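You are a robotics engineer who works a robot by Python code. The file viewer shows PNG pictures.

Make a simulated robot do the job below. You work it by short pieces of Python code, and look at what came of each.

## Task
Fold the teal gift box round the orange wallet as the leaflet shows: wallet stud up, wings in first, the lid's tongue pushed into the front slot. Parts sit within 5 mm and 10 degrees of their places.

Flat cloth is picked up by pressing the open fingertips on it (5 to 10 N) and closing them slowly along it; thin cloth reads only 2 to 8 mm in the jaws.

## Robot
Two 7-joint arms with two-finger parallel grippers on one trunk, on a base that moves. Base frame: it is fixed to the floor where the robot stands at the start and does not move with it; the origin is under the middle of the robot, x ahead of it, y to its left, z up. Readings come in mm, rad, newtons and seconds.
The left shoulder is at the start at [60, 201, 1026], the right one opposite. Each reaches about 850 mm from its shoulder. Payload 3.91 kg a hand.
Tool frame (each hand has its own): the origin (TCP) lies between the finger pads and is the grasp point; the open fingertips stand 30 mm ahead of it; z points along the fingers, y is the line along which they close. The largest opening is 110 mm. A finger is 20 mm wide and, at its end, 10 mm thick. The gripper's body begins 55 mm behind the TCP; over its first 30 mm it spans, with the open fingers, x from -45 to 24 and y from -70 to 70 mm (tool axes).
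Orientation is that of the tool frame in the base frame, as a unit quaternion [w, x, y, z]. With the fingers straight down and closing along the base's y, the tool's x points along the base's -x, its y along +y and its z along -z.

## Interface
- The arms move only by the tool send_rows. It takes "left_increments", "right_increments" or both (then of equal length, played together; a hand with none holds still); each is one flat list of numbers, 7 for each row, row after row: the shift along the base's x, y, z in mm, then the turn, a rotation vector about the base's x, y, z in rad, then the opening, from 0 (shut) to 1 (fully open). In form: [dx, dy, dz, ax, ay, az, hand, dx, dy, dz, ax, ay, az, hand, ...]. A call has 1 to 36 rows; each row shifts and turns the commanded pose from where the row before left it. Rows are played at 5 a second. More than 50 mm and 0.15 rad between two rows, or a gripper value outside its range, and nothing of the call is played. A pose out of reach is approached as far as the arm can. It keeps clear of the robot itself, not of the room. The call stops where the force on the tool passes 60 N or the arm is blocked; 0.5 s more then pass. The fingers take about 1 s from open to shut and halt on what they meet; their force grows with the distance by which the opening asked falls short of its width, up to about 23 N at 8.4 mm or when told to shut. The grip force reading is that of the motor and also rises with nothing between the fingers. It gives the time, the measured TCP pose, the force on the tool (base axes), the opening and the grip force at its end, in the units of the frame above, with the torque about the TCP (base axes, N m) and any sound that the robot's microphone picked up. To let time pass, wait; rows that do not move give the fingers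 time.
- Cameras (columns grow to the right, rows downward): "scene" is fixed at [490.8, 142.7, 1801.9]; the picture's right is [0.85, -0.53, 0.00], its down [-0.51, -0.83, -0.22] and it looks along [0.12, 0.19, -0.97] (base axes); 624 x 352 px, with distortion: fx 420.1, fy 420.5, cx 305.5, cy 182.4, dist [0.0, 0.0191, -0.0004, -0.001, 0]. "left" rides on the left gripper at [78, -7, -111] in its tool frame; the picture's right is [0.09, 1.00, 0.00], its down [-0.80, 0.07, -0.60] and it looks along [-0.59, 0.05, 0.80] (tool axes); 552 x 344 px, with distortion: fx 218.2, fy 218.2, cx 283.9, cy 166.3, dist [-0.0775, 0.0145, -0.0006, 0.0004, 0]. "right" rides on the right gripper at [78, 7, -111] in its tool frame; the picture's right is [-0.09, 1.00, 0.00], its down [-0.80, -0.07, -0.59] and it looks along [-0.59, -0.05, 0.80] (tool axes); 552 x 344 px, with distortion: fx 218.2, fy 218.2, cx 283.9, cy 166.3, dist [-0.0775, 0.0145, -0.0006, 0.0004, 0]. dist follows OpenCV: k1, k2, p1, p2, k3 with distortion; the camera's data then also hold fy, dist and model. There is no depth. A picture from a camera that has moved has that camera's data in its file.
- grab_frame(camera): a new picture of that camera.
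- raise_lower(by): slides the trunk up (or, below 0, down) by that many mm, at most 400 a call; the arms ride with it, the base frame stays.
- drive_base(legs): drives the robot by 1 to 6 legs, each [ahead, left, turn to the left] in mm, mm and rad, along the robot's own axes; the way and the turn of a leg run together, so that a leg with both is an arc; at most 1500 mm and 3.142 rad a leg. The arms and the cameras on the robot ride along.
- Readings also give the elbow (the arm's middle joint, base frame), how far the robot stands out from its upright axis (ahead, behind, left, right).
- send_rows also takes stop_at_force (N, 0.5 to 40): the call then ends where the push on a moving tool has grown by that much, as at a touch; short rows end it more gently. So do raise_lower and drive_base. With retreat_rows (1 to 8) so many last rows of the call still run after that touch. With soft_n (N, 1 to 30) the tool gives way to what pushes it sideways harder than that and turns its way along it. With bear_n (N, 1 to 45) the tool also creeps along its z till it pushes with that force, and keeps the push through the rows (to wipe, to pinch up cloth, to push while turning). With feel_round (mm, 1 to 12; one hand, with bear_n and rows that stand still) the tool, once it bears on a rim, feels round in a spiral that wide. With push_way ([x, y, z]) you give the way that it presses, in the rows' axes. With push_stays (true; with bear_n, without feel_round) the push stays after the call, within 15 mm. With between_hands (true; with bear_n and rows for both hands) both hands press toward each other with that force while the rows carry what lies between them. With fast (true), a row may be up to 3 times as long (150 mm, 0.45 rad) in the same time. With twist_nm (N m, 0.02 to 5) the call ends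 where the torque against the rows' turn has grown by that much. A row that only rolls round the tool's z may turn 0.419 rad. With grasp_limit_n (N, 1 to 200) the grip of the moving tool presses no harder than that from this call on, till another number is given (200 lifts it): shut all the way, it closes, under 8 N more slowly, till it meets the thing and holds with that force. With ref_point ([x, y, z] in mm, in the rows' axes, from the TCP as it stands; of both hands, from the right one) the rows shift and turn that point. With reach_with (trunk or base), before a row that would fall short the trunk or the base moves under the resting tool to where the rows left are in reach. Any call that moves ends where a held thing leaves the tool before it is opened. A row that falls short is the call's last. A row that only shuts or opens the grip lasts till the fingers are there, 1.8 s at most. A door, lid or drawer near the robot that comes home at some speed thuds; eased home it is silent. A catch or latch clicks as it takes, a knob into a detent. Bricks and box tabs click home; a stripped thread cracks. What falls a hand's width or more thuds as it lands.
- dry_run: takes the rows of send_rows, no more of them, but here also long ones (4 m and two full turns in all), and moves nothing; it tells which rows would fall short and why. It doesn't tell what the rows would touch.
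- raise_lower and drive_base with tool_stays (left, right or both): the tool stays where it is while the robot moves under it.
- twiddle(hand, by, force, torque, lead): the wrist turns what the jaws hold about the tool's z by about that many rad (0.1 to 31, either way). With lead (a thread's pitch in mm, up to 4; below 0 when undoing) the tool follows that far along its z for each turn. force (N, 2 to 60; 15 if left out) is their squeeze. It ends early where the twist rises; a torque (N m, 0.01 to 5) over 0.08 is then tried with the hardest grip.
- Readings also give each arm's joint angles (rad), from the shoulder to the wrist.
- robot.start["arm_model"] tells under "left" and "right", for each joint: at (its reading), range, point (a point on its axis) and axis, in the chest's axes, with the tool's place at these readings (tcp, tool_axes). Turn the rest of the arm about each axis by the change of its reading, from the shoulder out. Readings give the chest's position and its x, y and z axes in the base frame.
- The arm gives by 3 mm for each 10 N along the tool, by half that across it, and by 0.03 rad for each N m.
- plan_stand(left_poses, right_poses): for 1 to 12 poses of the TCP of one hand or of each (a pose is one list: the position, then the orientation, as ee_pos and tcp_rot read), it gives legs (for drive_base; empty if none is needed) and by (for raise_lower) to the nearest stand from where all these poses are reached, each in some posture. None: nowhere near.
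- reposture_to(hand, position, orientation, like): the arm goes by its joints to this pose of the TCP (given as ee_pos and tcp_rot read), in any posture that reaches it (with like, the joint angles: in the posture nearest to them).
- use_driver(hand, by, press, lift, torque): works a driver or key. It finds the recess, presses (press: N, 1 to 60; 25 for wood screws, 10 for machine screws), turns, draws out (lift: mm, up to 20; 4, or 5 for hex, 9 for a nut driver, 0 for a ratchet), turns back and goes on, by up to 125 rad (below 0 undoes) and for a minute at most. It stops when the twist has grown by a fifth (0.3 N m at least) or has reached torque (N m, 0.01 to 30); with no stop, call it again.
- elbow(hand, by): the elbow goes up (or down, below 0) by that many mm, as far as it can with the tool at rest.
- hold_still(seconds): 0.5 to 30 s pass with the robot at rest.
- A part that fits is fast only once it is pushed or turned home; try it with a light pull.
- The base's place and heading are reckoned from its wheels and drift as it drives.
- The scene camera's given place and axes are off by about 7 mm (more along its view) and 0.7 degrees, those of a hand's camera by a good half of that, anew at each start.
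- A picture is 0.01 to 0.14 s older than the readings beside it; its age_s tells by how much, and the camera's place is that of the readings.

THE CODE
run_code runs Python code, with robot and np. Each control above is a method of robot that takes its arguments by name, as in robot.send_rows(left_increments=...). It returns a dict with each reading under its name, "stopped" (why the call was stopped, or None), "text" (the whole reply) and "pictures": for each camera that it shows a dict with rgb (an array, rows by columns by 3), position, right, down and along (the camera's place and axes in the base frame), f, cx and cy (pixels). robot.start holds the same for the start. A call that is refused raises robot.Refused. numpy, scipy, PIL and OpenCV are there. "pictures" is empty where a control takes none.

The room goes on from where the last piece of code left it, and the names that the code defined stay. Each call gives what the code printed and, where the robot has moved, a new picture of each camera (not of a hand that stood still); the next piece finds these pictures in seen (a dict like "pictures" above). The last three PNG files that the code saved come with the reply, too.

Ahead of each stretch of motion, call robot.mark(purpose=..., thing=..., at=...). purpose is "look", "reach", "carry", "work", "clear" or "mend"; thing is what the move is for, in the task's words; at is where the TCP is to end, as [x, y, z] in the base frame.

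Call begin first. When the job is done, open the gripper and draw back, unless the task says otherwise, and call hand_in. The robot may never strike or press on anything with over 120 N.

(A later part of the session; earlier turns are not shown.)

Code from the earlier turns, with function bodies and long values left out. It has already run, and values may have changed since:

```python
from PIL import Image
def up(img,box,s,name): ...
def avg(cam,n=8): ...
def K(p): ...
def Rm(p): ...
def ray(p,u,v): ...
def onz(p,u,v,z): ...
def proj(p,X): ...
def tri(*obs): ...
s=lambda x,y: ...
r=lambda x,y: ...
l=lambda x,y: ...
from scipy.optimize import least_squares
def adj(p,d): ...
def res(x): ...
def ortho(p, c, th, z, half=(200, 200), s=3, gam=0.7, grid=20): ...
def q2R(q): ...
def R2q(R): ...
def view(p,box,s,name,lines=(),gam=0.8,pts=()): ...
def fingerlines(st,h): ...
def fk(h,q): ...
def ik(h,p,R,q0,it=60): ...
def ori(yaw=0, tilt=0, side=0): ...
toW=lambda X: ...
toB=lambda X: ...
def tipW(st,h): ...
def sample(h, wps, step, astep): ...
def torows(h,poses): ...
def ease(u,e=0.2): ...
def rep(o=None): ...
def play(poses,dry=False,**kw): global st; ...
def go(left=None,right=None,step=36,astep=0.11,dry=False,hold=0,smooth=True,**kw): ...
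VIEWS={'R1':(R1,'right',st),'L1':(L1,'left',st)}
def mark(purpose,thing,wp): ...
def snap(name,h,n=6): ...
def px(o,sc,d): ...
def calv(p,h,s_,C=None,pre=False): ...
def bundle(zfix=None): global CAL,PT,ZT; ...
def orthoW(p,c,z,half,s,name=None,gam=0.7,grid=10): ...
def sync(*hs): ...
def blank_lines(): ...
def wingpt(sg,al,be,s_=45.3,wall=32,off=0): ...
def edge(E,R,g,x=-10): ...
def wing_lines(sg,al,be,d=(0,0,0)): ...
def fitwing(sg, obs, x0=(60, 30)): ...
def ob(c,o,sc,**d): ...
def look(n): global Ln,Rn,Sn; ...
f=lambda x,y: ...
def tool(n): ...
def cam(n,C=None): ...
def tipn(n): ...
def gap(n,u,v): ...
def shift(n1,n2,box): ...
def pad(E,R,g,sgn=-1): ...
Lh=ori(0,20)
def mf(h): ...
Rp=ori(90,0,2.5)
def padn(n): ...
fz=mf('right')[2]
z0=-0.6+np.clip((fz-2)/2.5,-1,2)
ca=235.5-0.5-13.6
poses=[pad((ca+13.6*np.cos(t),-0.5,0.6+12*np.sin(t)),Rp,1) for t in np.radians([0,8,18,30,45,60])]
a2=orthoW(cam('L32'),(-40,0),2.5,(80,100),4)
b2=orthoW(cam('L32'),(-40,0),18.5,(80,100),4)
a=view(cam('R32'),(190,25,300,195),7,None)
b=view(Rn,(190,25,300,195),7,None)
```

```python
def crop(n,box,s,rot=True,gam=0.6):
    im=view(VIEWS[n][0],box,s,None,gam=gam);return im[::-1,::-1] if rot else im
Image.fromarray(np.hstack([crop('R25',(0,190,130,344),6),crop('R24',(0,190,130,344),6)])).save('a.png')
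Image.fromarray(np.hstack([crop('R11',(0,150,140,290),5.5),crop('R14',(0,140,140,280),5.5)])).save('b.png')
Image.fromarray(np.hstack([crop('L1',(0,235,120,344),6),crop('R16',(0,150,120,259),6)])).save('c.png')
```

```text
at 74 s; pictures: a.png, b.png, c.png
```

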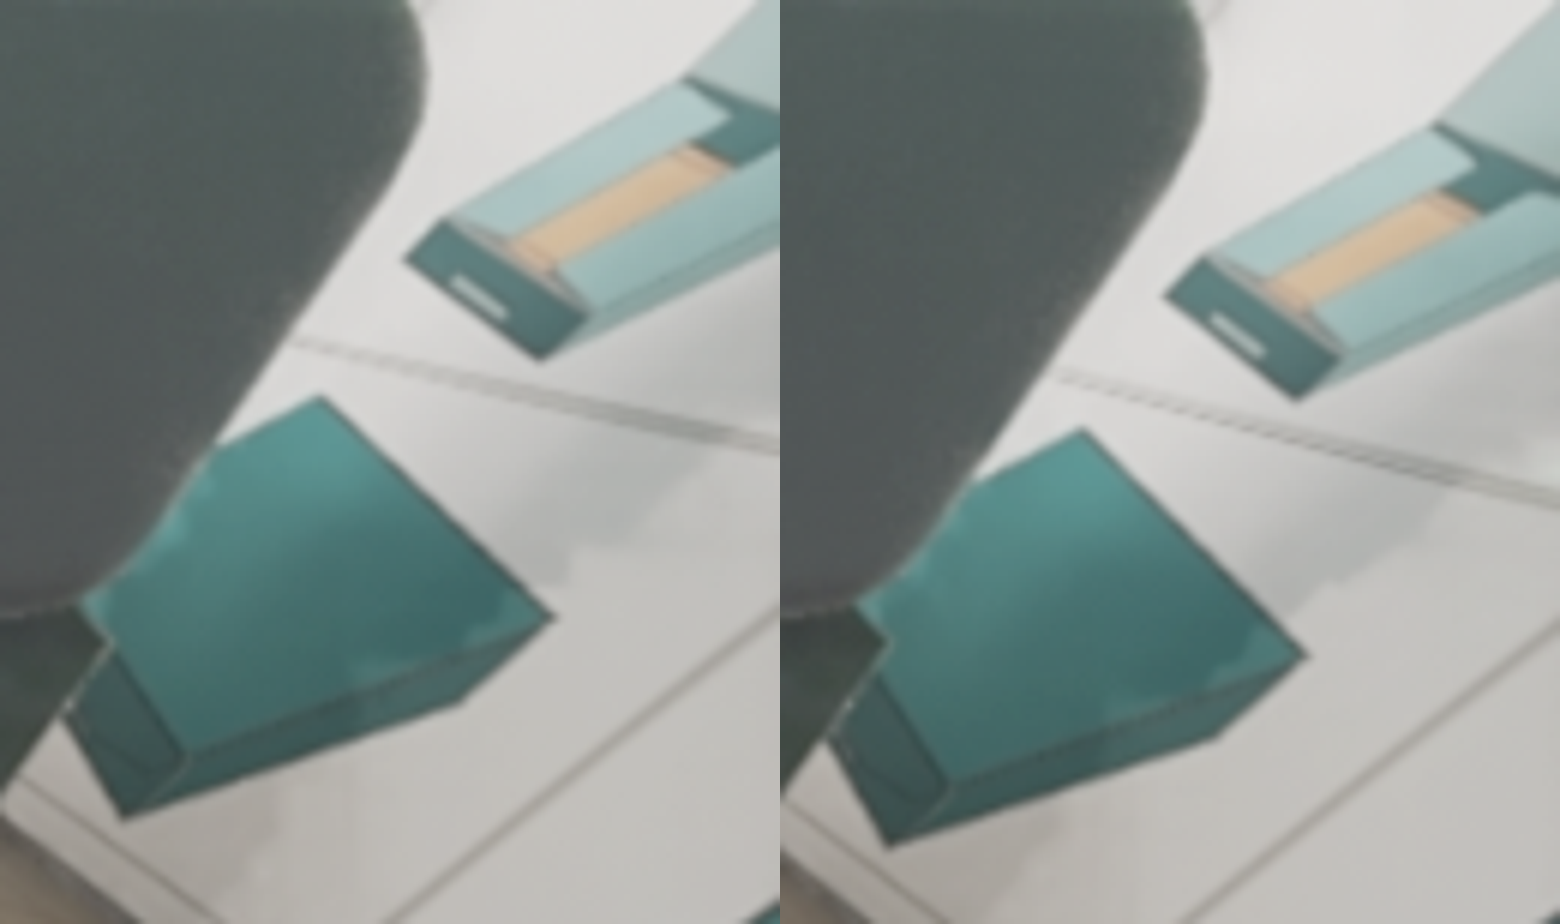

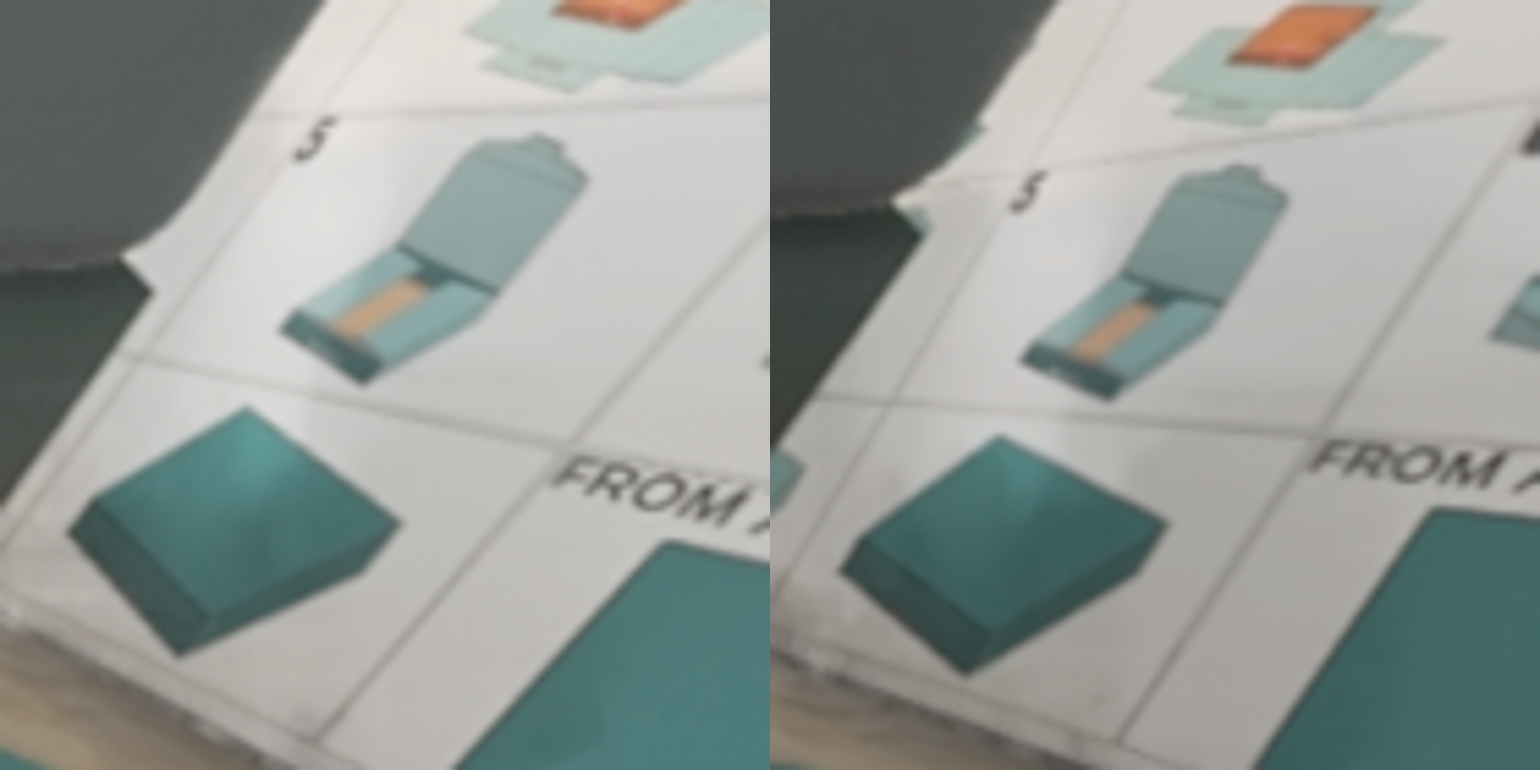

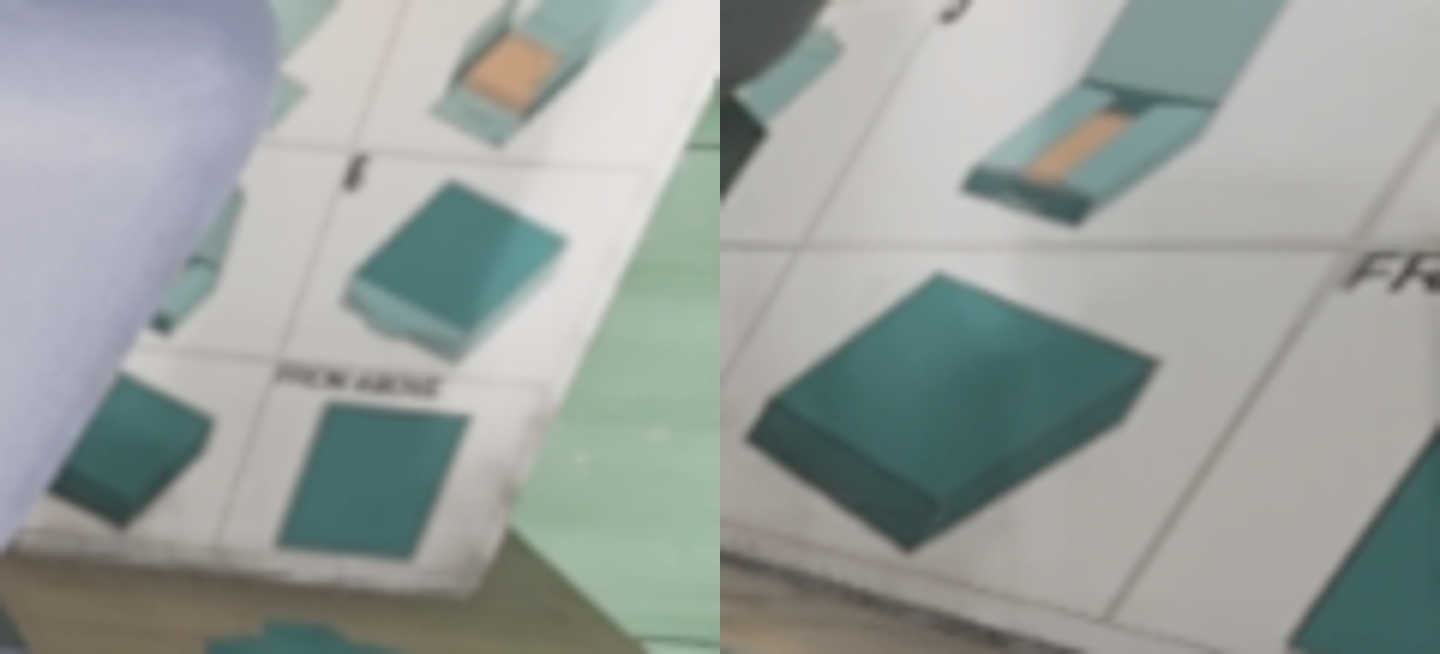

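```python
mark('work',"lid's tongue",pad((224,-0.5,30),Rp,1))
go(left=[((-25.5,7,17.3),Lh,.4)],step=2,hold=1)
P0=np.array([ca+13.6*.5,-0.5,0.6+12*np.sin(np.pi/3)])
def arc(z,extra):return P0+[-(np.sqrt(156.5**2-10.4**2)-np.sqrt(156.5**2-(z-.6)**2))-extra,0,z-P0[2]]
poses=[pad(arc(z,e),Rp,1) for z,e in[(15,.2),(20,.5),(25,1),(30,1.5)]]
play({'right':poses+[poses[-1]]*3})
look(34);print(padn('R34'))
a=view(cam('R33'),(190,25,300,195),7,None);b=view(Rn,(190,25,300,195),7,None);Image.fromarray(np.hstack([a,b])).save('r.png')
orthoW(Ln,(-40,0),2.5,(80,100),4,'l.png');
```

```text
t 75.0 stopped: None | trunk 1025.8
  left tip [-25.15   4.41  23.29] d [ 0.35 -2.59  5.99] dR [-0.06  0.11 -0.17] F [ 0.45  2.58 12.5 ] M [ 0.13  0.   -0.03] w 43.6 0.1
  right tip [172.66  -0.57  13.22] d [-0.59 -0.07 -0.17] dR [-0.11 -0.44 -0.08] F [ 3.72 -1.52 -0.4 ] M [-0.02 -0.13 -0.03] w 109.9 0.0
  > left joints allow a turn about the tool's z of: [4.712, -3.316]
t 76.5 stopped: None | trunk 1025.7
  left tip [-25.01   4.16  22.09] d [ 0.49 -2.84  4.79] dR [-0.06  0.11 -0.17] F [-0.46  2.33 12.3 ] M [ 0.1  -0.01 -0.02] w 43.6 0.0
  right tip [170.56  -0.59  31.01] d [ 1.25 -0.09 -1.39] dR [-0.11 -1.01  0.01] F [ 7.49 -0.76  0.6 ] M [-0.03 -0.28  0.  ] w 109.9 0.2
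  > left_mean force: [-1.29, 1.32, 12.81]
  > right_mean force: [7.16, 1.76, 0.98]
  > right joints allow a turn about the tool's z of: [3.84, -2.094]
[225.91  -0.43  29.79]
at 77 s; pictures: scene, right, r.png, l.png
```

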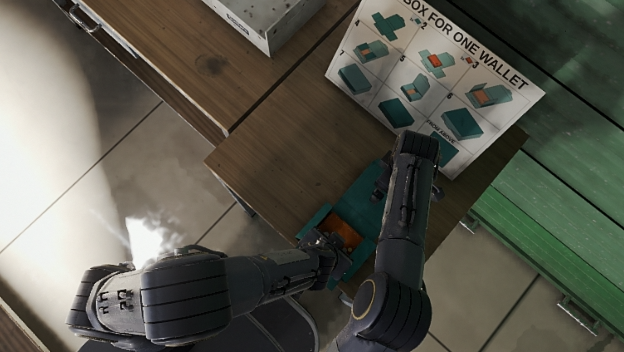

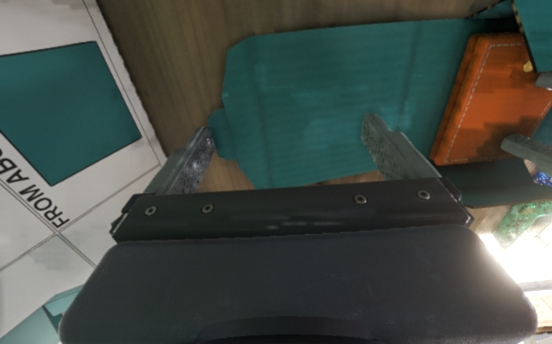

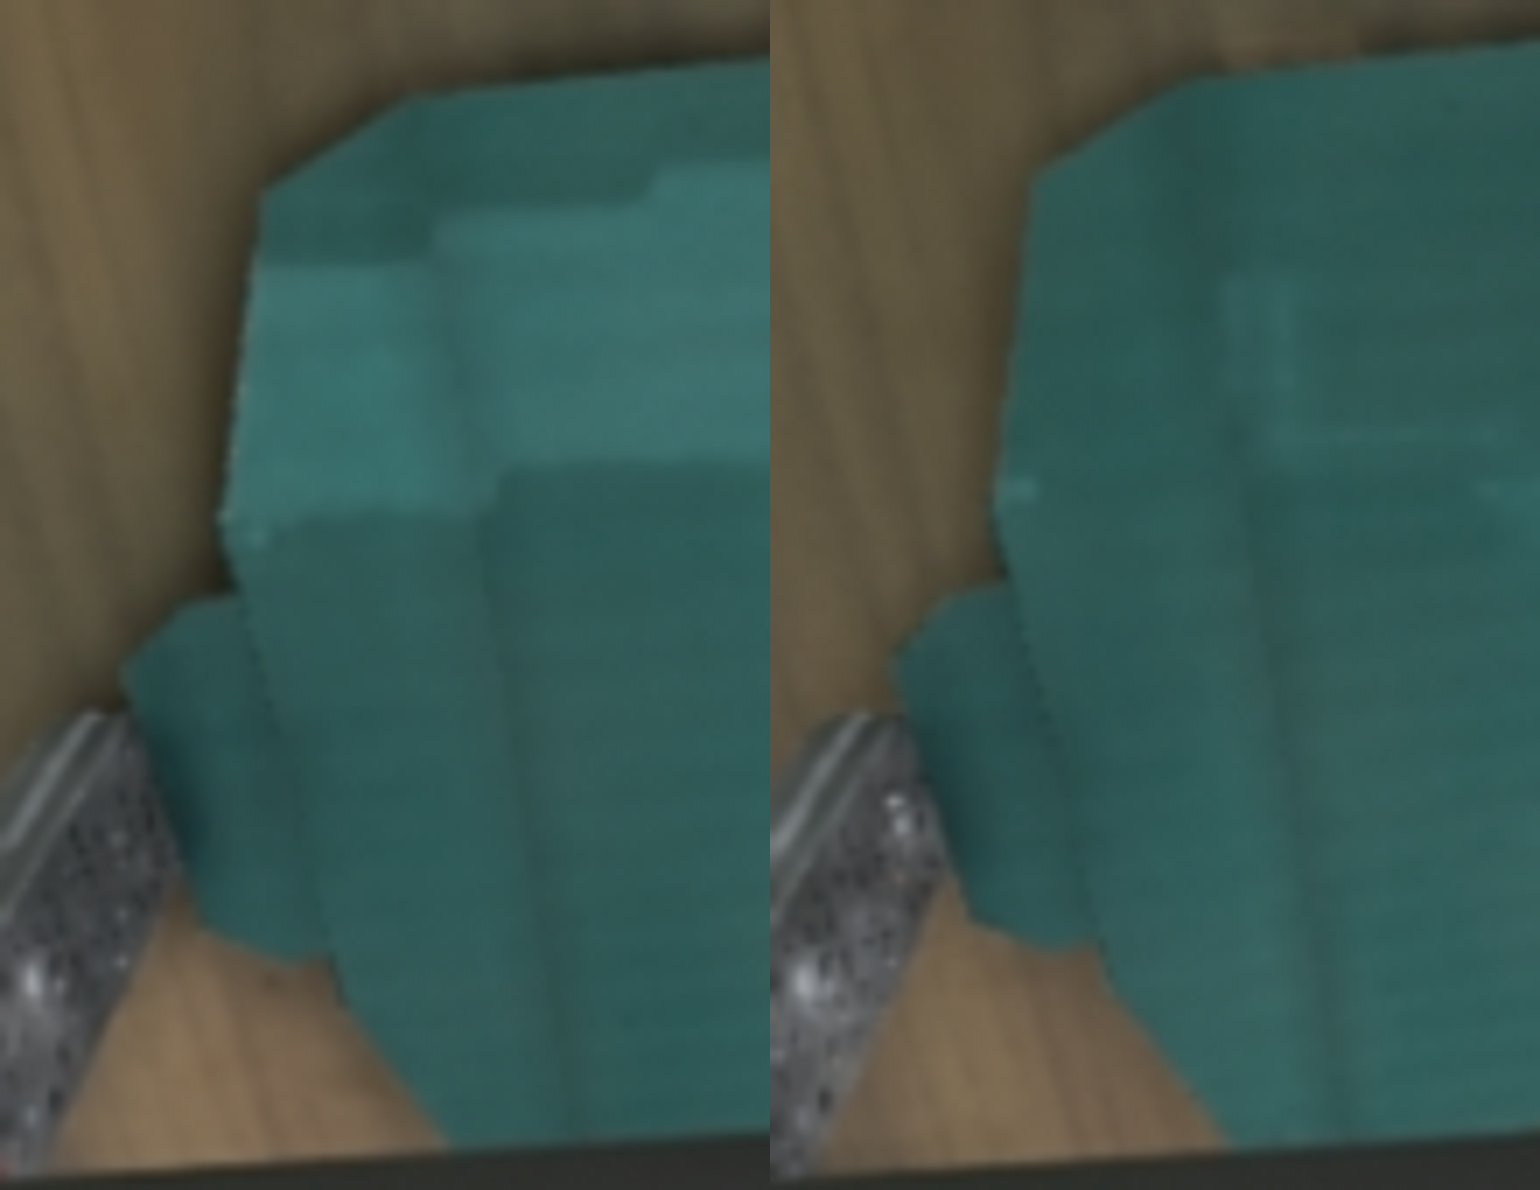

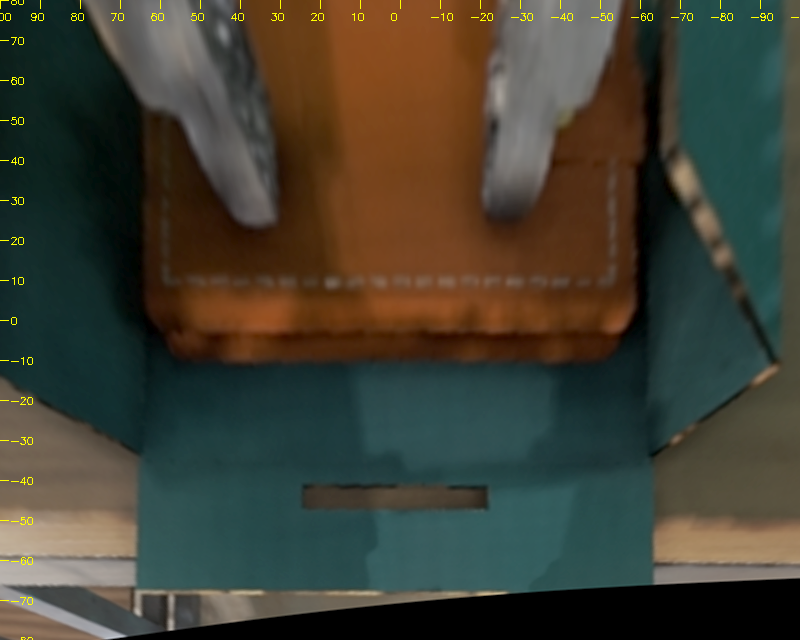

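```python
H2=np.array([73.2,-0.5,1.3])
w=[pad(H2+r_*np.array([np.cos(np.radians(t)),0,np.sin(np.radians(t))]),Rp,1) for t,r_ in[(14,154.1),(18,154.3),(22,154.3),(26,154.3),(30,154.2),(34,154),(38,153.8),(42,153.6),(46,153.4),(50,153.2)]]
mark('work','lid of the gift box',w[-1])
play({'right':w+[w[-1]]*2})
look(35);print(padn('R35'))
BX=np.array([-18.3,0.8,0.8])
def chain(t1,t2,t3,t4,B=None):
    B=BX if B is None else B
    P_=[B+[57.5,0,0.6]];a=0
    for L_,t in zip((34,118,24.9,13.6),(t1,t2,t3,t4)):
        a+=np.radians(t);P_.append(P_[-1]+L_*np.array([np.cos(a),0,np.sin(a)]))
    return P_
def lidpts(t,B=None):
    h1,h2,h3,h4,tp=chain(*t,B);e=np.array([0,1.,0]);d={}
    for k,P_,w_ in(('1',h1,63.5),('2',h2,63.5),('3',h3,63.3),('s',h3+(h4-h3)*14.5/24.9,57.5),('f',h4,29),('4',h4,21.5),('m',h4+(tp-h4)*.4,21.5),('t',tp,16)):
        d[k+'L']=P_+w_*e;d[k+'R']=P_-w_*e
    return d
def lid_lines(t,B=None):
    d=lidpts(t,B);ks='123sf4mt'
    return[[toB(d[k+'L']) for k in ks]+[toB(d[k+'R']) for k in ks[::-1]]]+[[toB(d[k+'L']),toB(d[k+'R'])] for k in '234']
view(Rn,(150,0,552,230),4,'r.png',lid_lines((0,50,0,0)));view(Ln,(130,60,430,220),5,'l.png',lid_lines((0,50,0,0)));
```

```text
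t 79.0 stopped: None | trunk 1026.3
  left tip [-25.01   4.16  22.09] d [ 0.49 -2.84  4.79] dR [-0.06  0.11 -0.17] F [-0.64  2.07 13.  ] M [ 0.07 -0.04 -0.02] w 43.6 0.1
  right tip [114.94  -0.07 121.92] d [-1.78  0.43  0.87] dR [-0.09 -0.28  0.01] F [-0.44 -0.08  0.3 ] M [-0.02 -0.02  0.  ] w 109.9 0.0
  > left_mean force: [-0.51, 1.92, 11.94]
  > right_mean force: [-0.31, -0.13, 0.11]
  > right joints allow a turn about the tool's z of: [3.84, -2.094]
[170.28  -0.1  120.01]
at 79 s; pictures: scene, right, r.png, l.png
```

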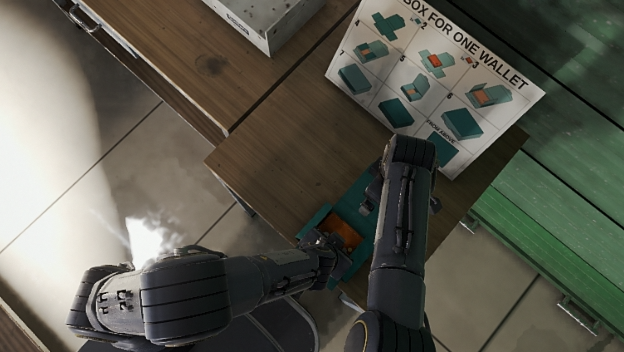

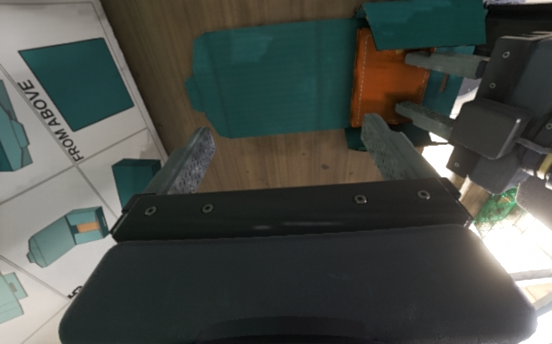

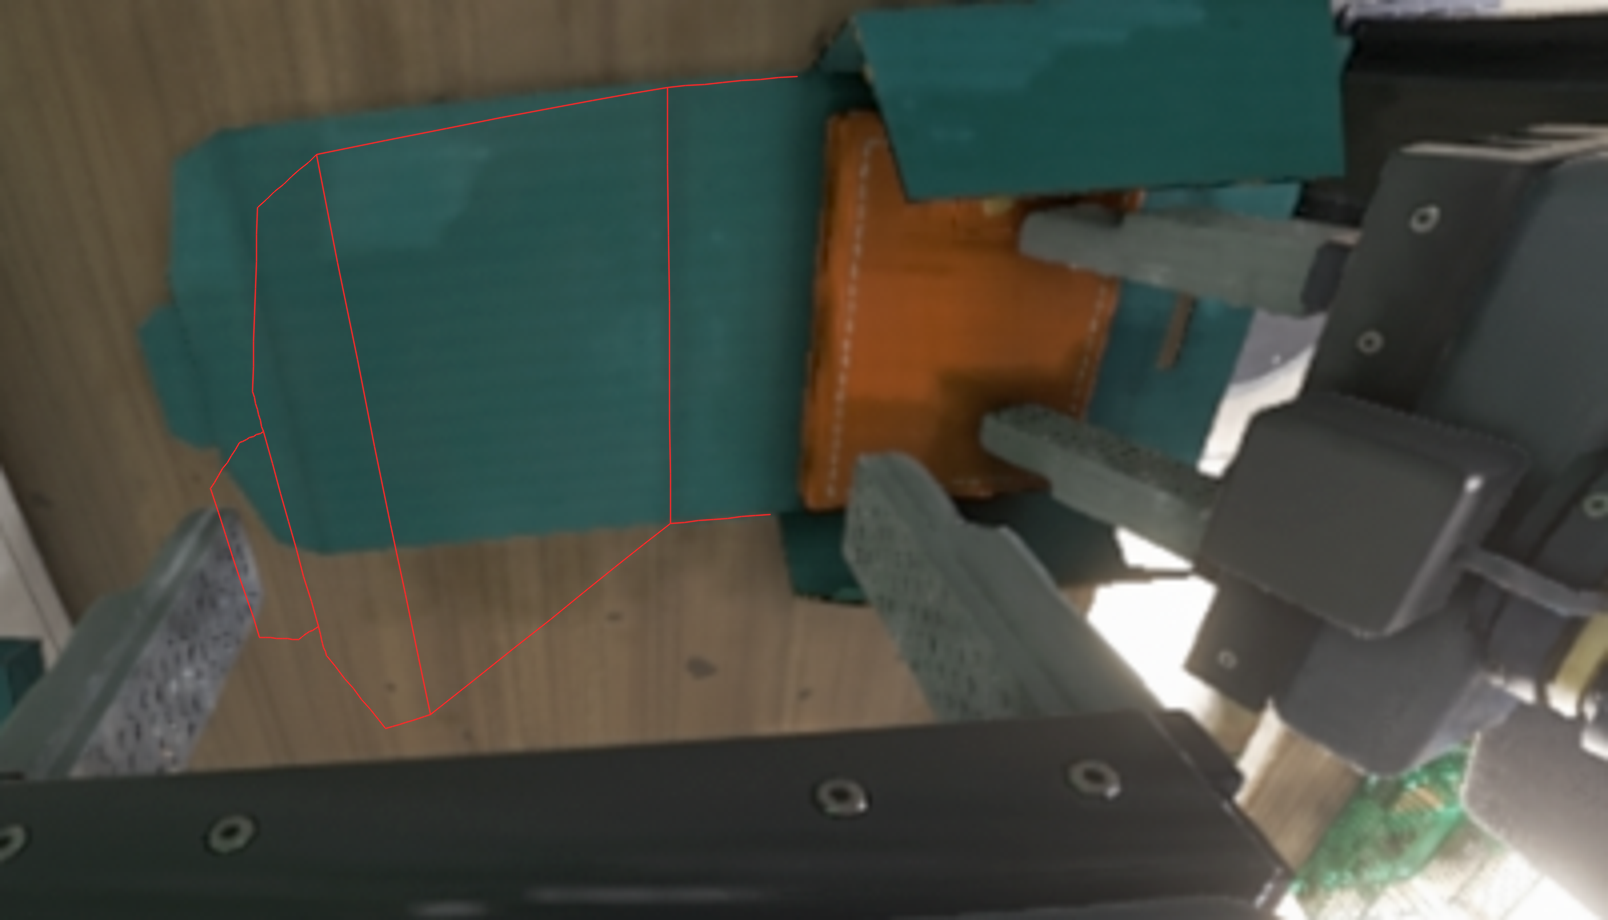

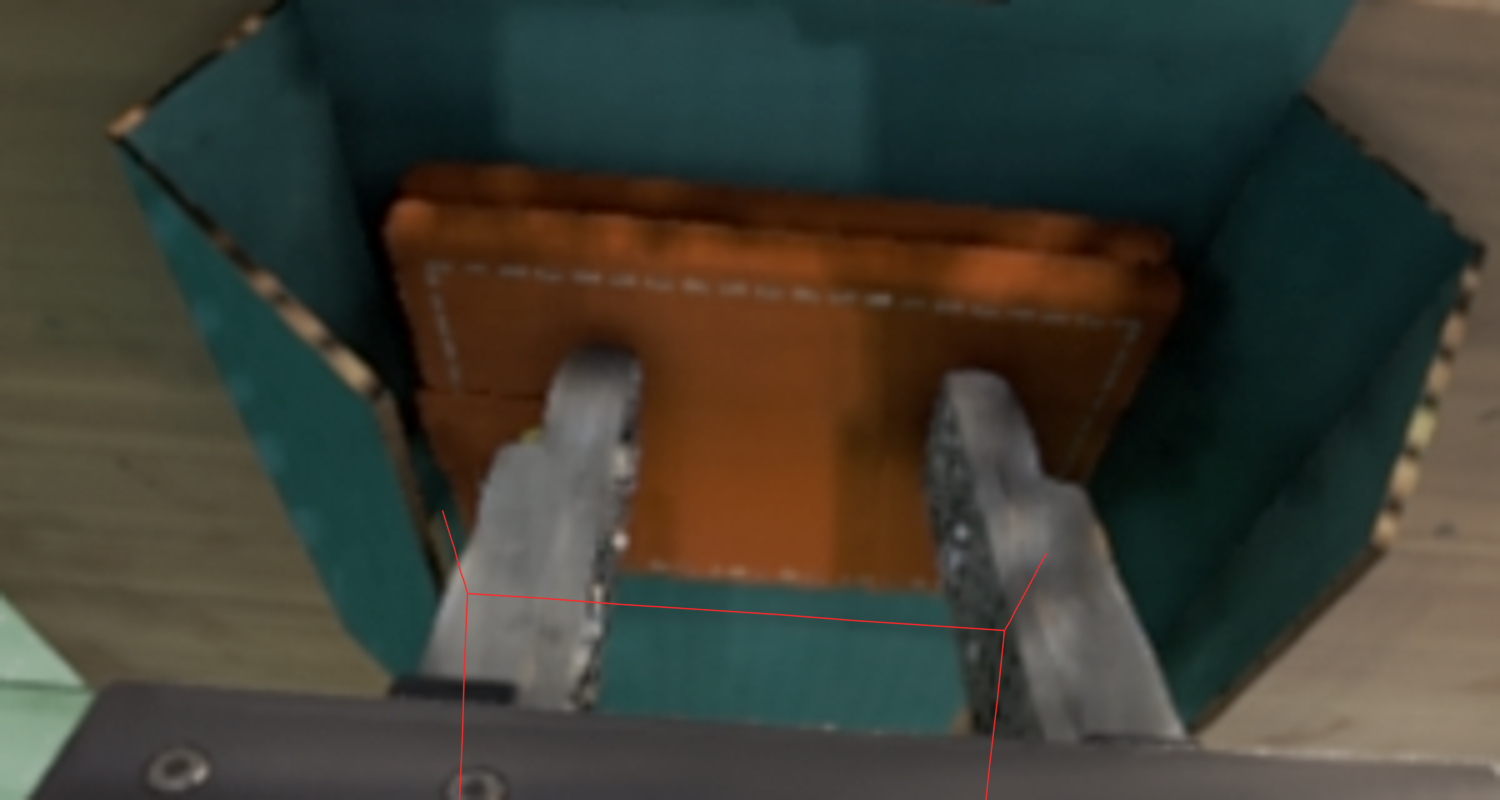

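```python
def fitlid(obs,x0=(5,5,0,0),free=(1,1,1,1),sB=(1.5,1.5,.7)):
    x0=np.array(x0,float)
    def f(x):
        d=lidpts(x[:4],BX+x[4:]);return np.r_[np.concatenate([proj(c,toB(d[k]))[0]-[u,v] for c,k,u,v in obs])/.5,(x[:4]-x0)/np.where(free,60,.01),x[4:]/sB]
    r_=least_squares(f,np.r_[x0,0,0,0]);sd=np.sqrt(np.diag(np.linalg.inv(r_.jac.T@r_.jac)))
    print('angles',r_.x[:4],'+-',sd[:4],'dB',r_.x[4:],'rms',np.sqrt((r_.fun[:-7]**2).mean())*.5);print(np.array(chain(*r_.x[:4],BX+r_.x[4:])));return r_.x
x=fitlid(ob(Rn,(150,0),4,**{'3R':(222,129),'sR':(175,162),'tR':(137,333),'tL':(174,437),'3L':(325,554),'sL':(276,545),'4R':(178,302),'1R':(808,71)}),free=(1,1,0,0))
view(Rn,(170,10,370,150),7,'r.png',lid_lines(x[:4],BX+x[4:]))
Image.fromarray(crop('R35',(0,60,170,344),5)).save('a.png')
```

```text
angles [-0.42  1.24  0.    0.  ] +- [ 8.35 10.33  0.01  0.01] dB [-1.87 -1.75  0.48] rms 0.5983131768139582
[[ 37.33  -0.95   1.88]
 [ 71.33  -0.95   1.63]
 [189.31  -0.95   3.32]
 [214.21  -0.95   3.68]
 [227.81  -0.95   3.88]]
at 79 s; pictures: r.png, a.png
```

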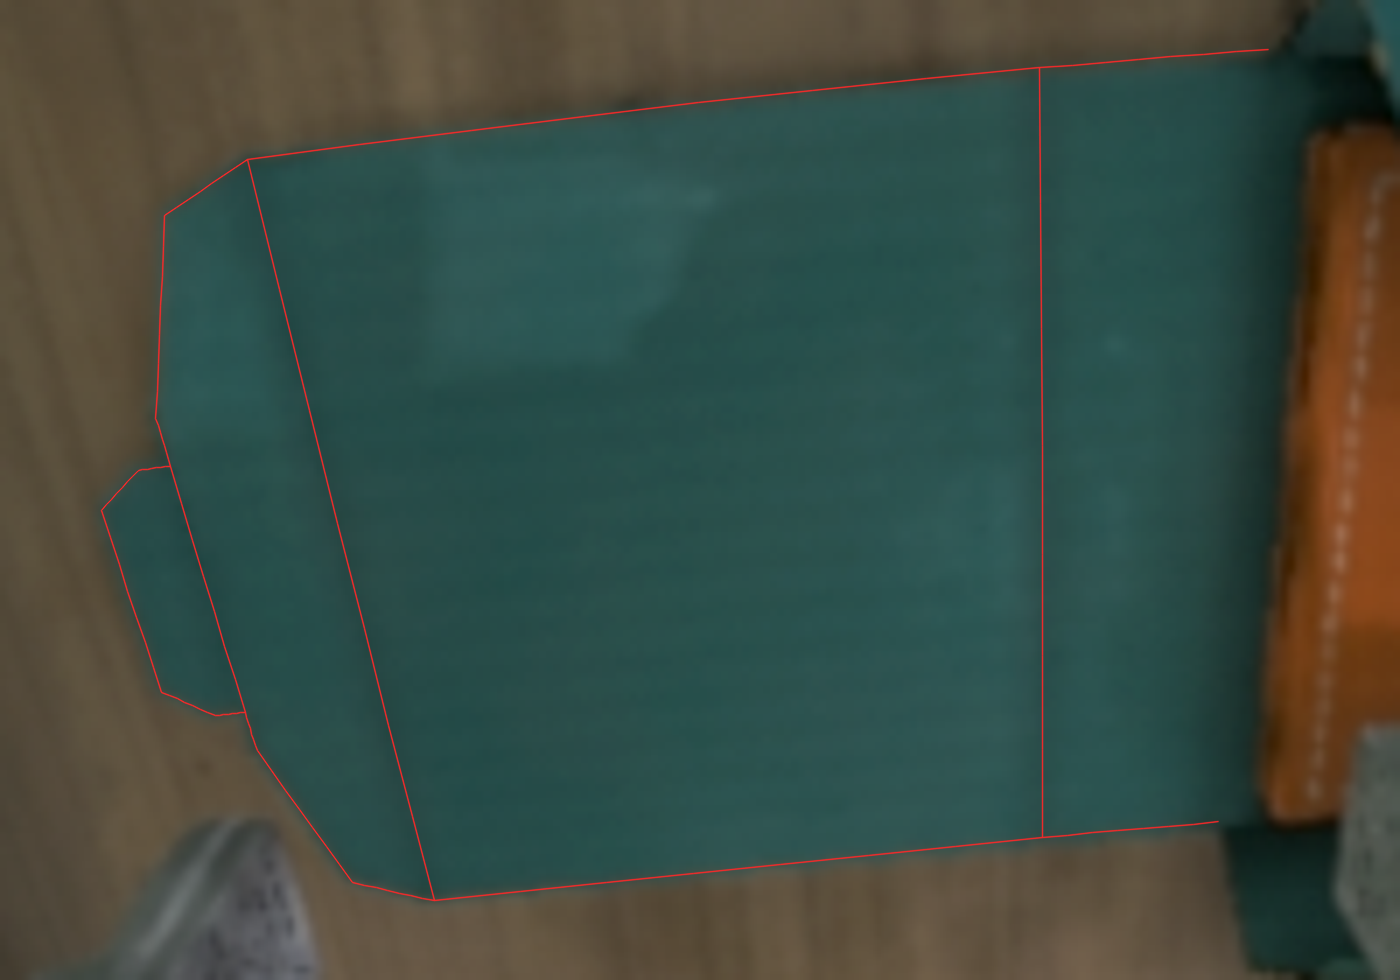

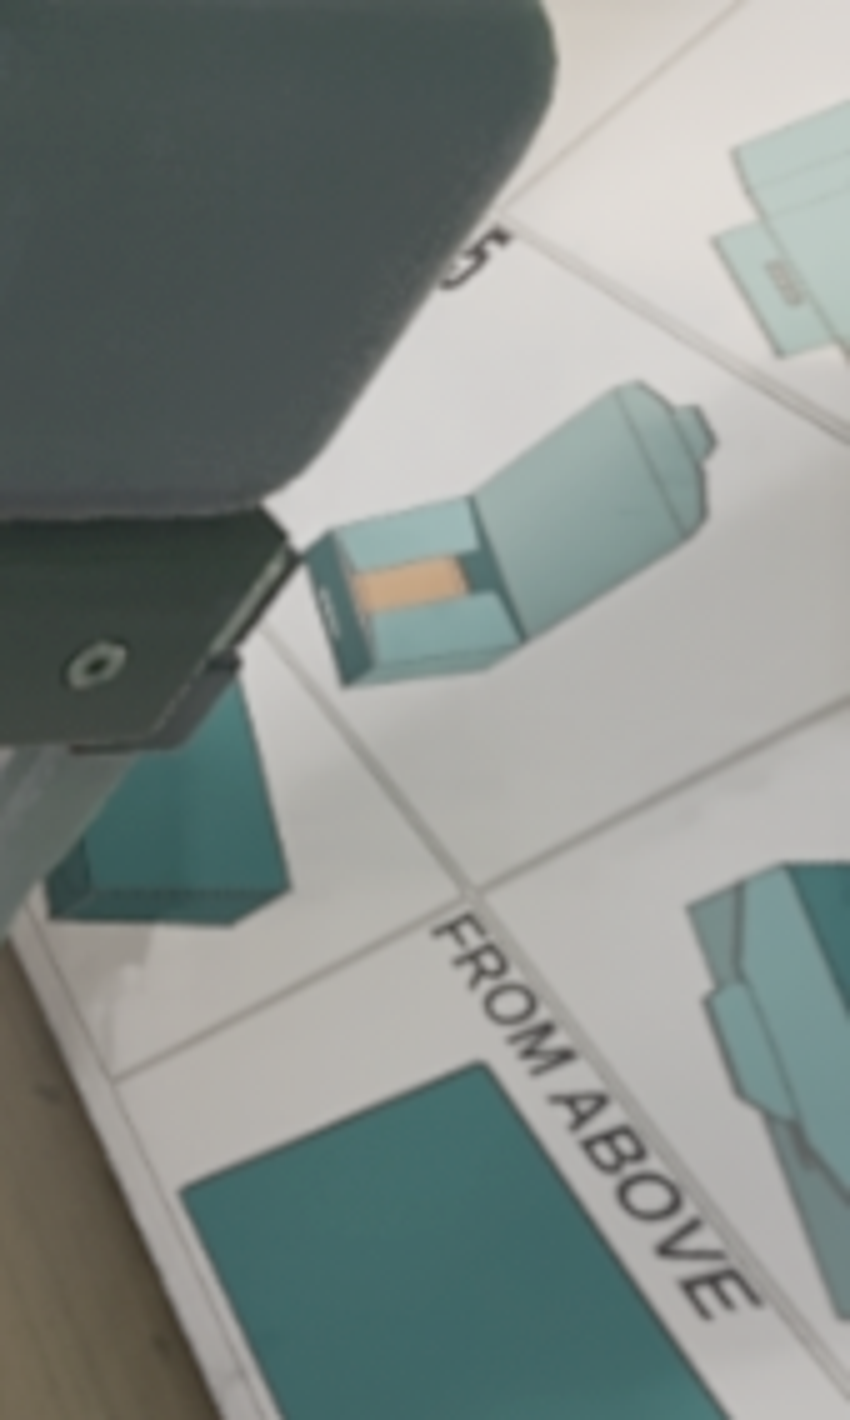

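```python
Rp=ori(90,0,1.8)
w=[pad((228,-0.5,35),Rp,1),pad((233.5,-0.5,8),Rp,1)]
mark('mend',"lid's tongue",pad((232,-0.5,0),Rp,1))
go(right=w,step=30)
go(right=[pad((232,-0.5,0),Rp,1)],step=3,hold=3)
look(36);print(padn('R36'))
a=view(cam('R31'),(170,25,280,195),7,None);b=view(Rn,(170,25,280,195),7,None);Image.fromarray(np.hstack([a,b])).save('r.png')
orthoW(Rn,(200,0),2.5,(70,80),7,'o.png');
```

```text
t 80.4 stopped: None | trunk 1026.4
  left tip [-25.01   4.16  22.09] d [ 0.49 -2.84  4.79] dR [-0.06  0.11 -0.17] F [ 0.07  0.6  12.2 ] M [ 0.11  0.01 -0.03] w 43.6 0.0
  right tip [178.67   0.16   9.01] d [ 0.15  0.66 -0.71] dR [ 0.   -0.08 -0.08] F [ 0.23 -1.32  0.5 ] M [-0.    0.02 -0.05] w 109.9 0.1
  > right joints allow a turn about the tool's z of: [3.84, -1.92]
t 81.7 stopped: None | trunk 1026.4
  left tip [-25.01   4.16  22.09] d [ 0.49 -2.84  4.79] dR [-0.06  0.11 -0.17] F [-0.15  1.61 12.9 ] M [ 0.13 -0.02  0.01] w 43.6 0.0
  right tip [176.43   0.29   2.71] d [-0.59  0.79  0.98] dR [-0.14 -0.47 -0.08] F [-1.61 -0.15  2.7 ] M [ 0.02 -0.2   0.01] w 109.8 0.1
  > left_mean force: [-0.22, 2.08, 11.83]
  > right_mean force: [-0.01, 0.11, 3.25]
  > right joints allow a turn about the tool's z of: [3.665, -1.92]
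[231.61   0.75   1.04]
at 82 s; pictures: scene, right, r.png, o.png
```

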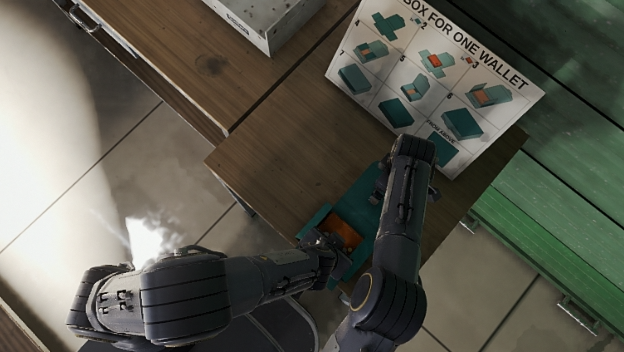

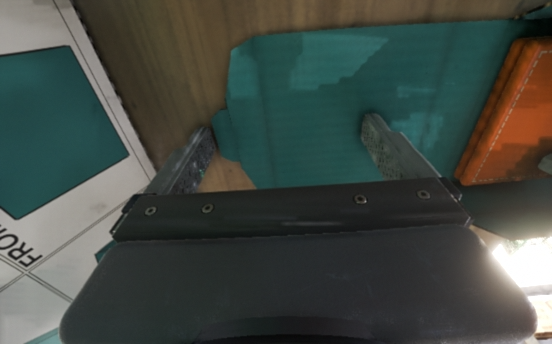

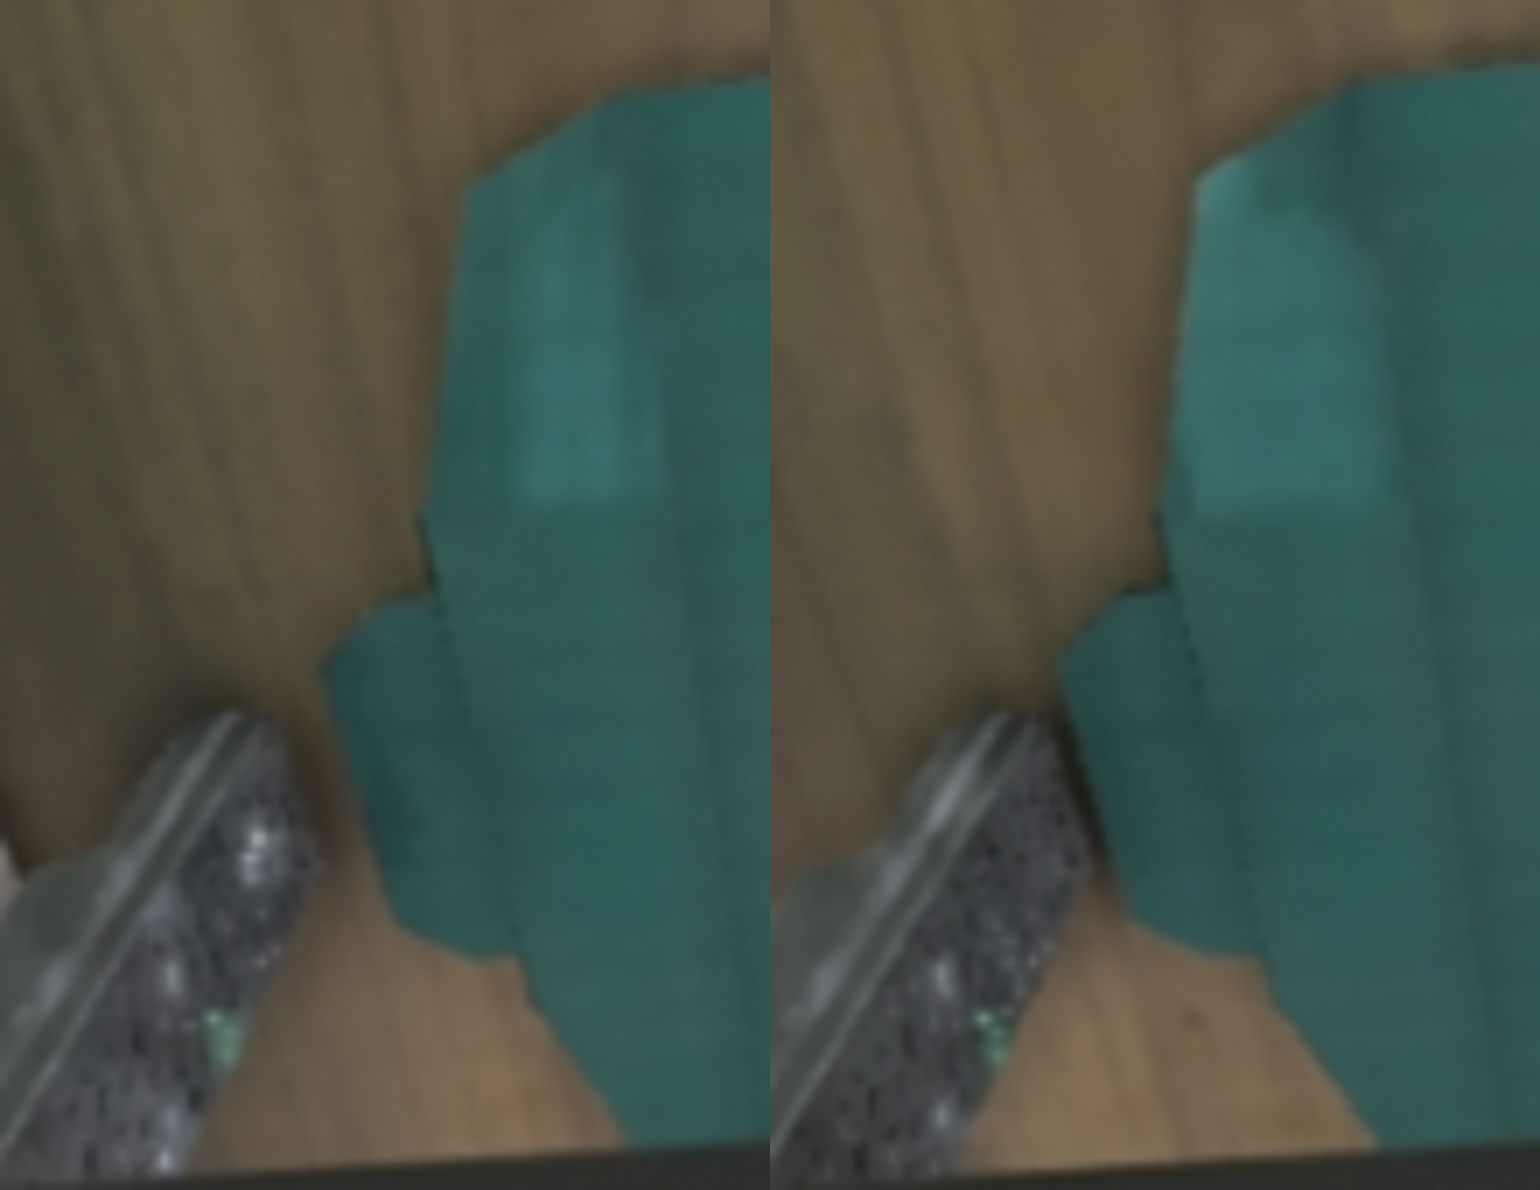

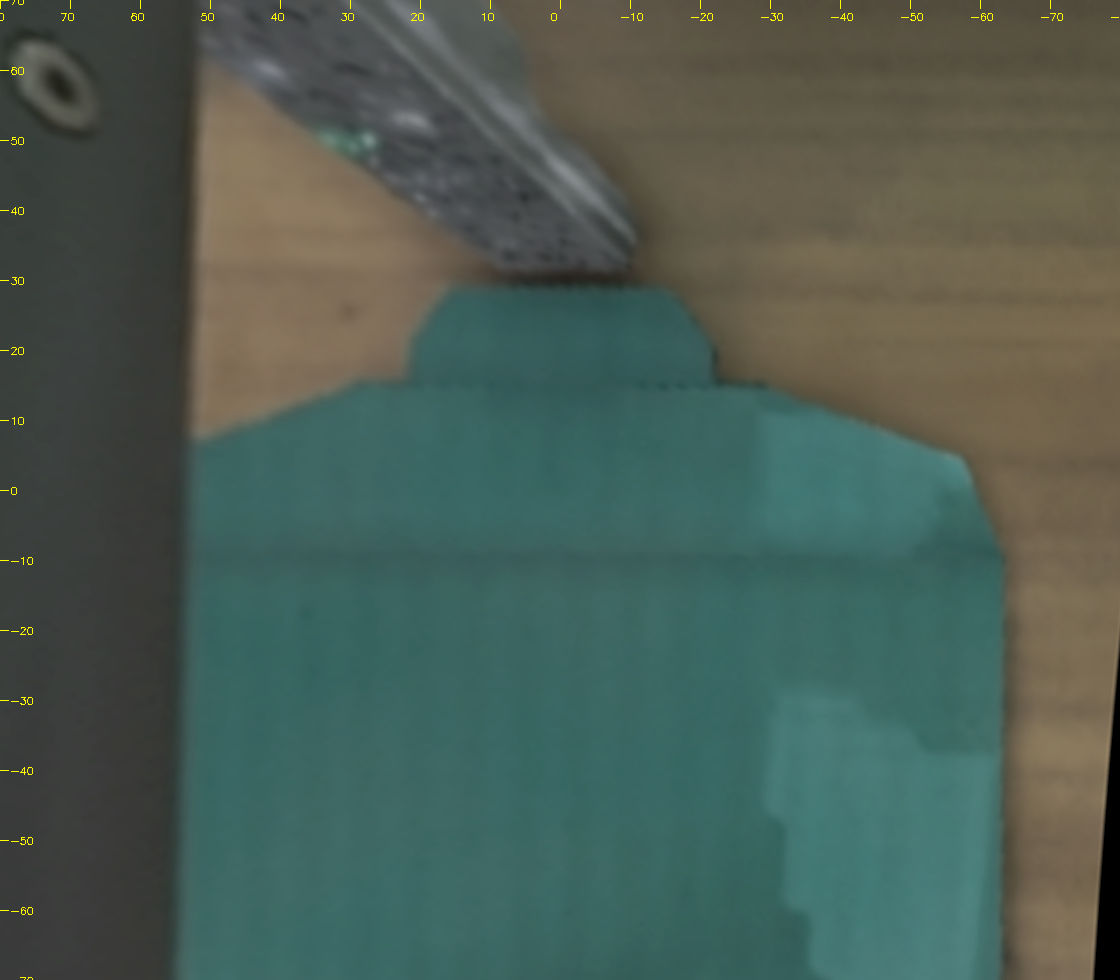

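```python
poses=[pad((a,-0.5,z),ori(90,0,s_),1) for a,z,s_ in[(230,.2,1.8),(227.8,.3,1.8),(227.6,1.2,1.4),(227.5,2.6,.4),(227.3,4,-.5),(227.0,5.5,-1.4),(226.6,7,-2.2)]]
mark('work',"lid's tongue",poses[-1])
play({'right':poses+[poses[-1]]*3})
look(37);print(padn('R37'))
a=view(cam('R36'),(170,25,280,195),7,None);b=view(Rn,(170,25,280,195),7,None);Image.fromarray(np.hstack([a,b])).save('r.png')
```

```text
t 83.8 stopped: None | trunk 1026.3
  left tip [-25.01   4.16  22.09] d [ 0.49 -2.84  4.79] dR [-0.06  0.11 -0.17] F [-1.26  1.73 12.5 ] M [ 0.11 -0.    0.01] w 43.6 0.0
  right tip [173.72   0.62   5.93] d [2.08 1.12 1.04] dR [ 0.2  -0.37 -0.14] F [ 5.99 -0.21  3.1 ] M [ 0.02  0.04 -0.03] w 109.9 0.1
  > left_mean force: [-0.78, 1.64, 12.21]
  > right_mean force: [5.35, 1.94, 2.46]
  > right joints allow a turn about the tool's z of: [3.142, -2.094]
[227.76   0.55   7.71]
at 84 s; pictures: scene, right, r.png
```

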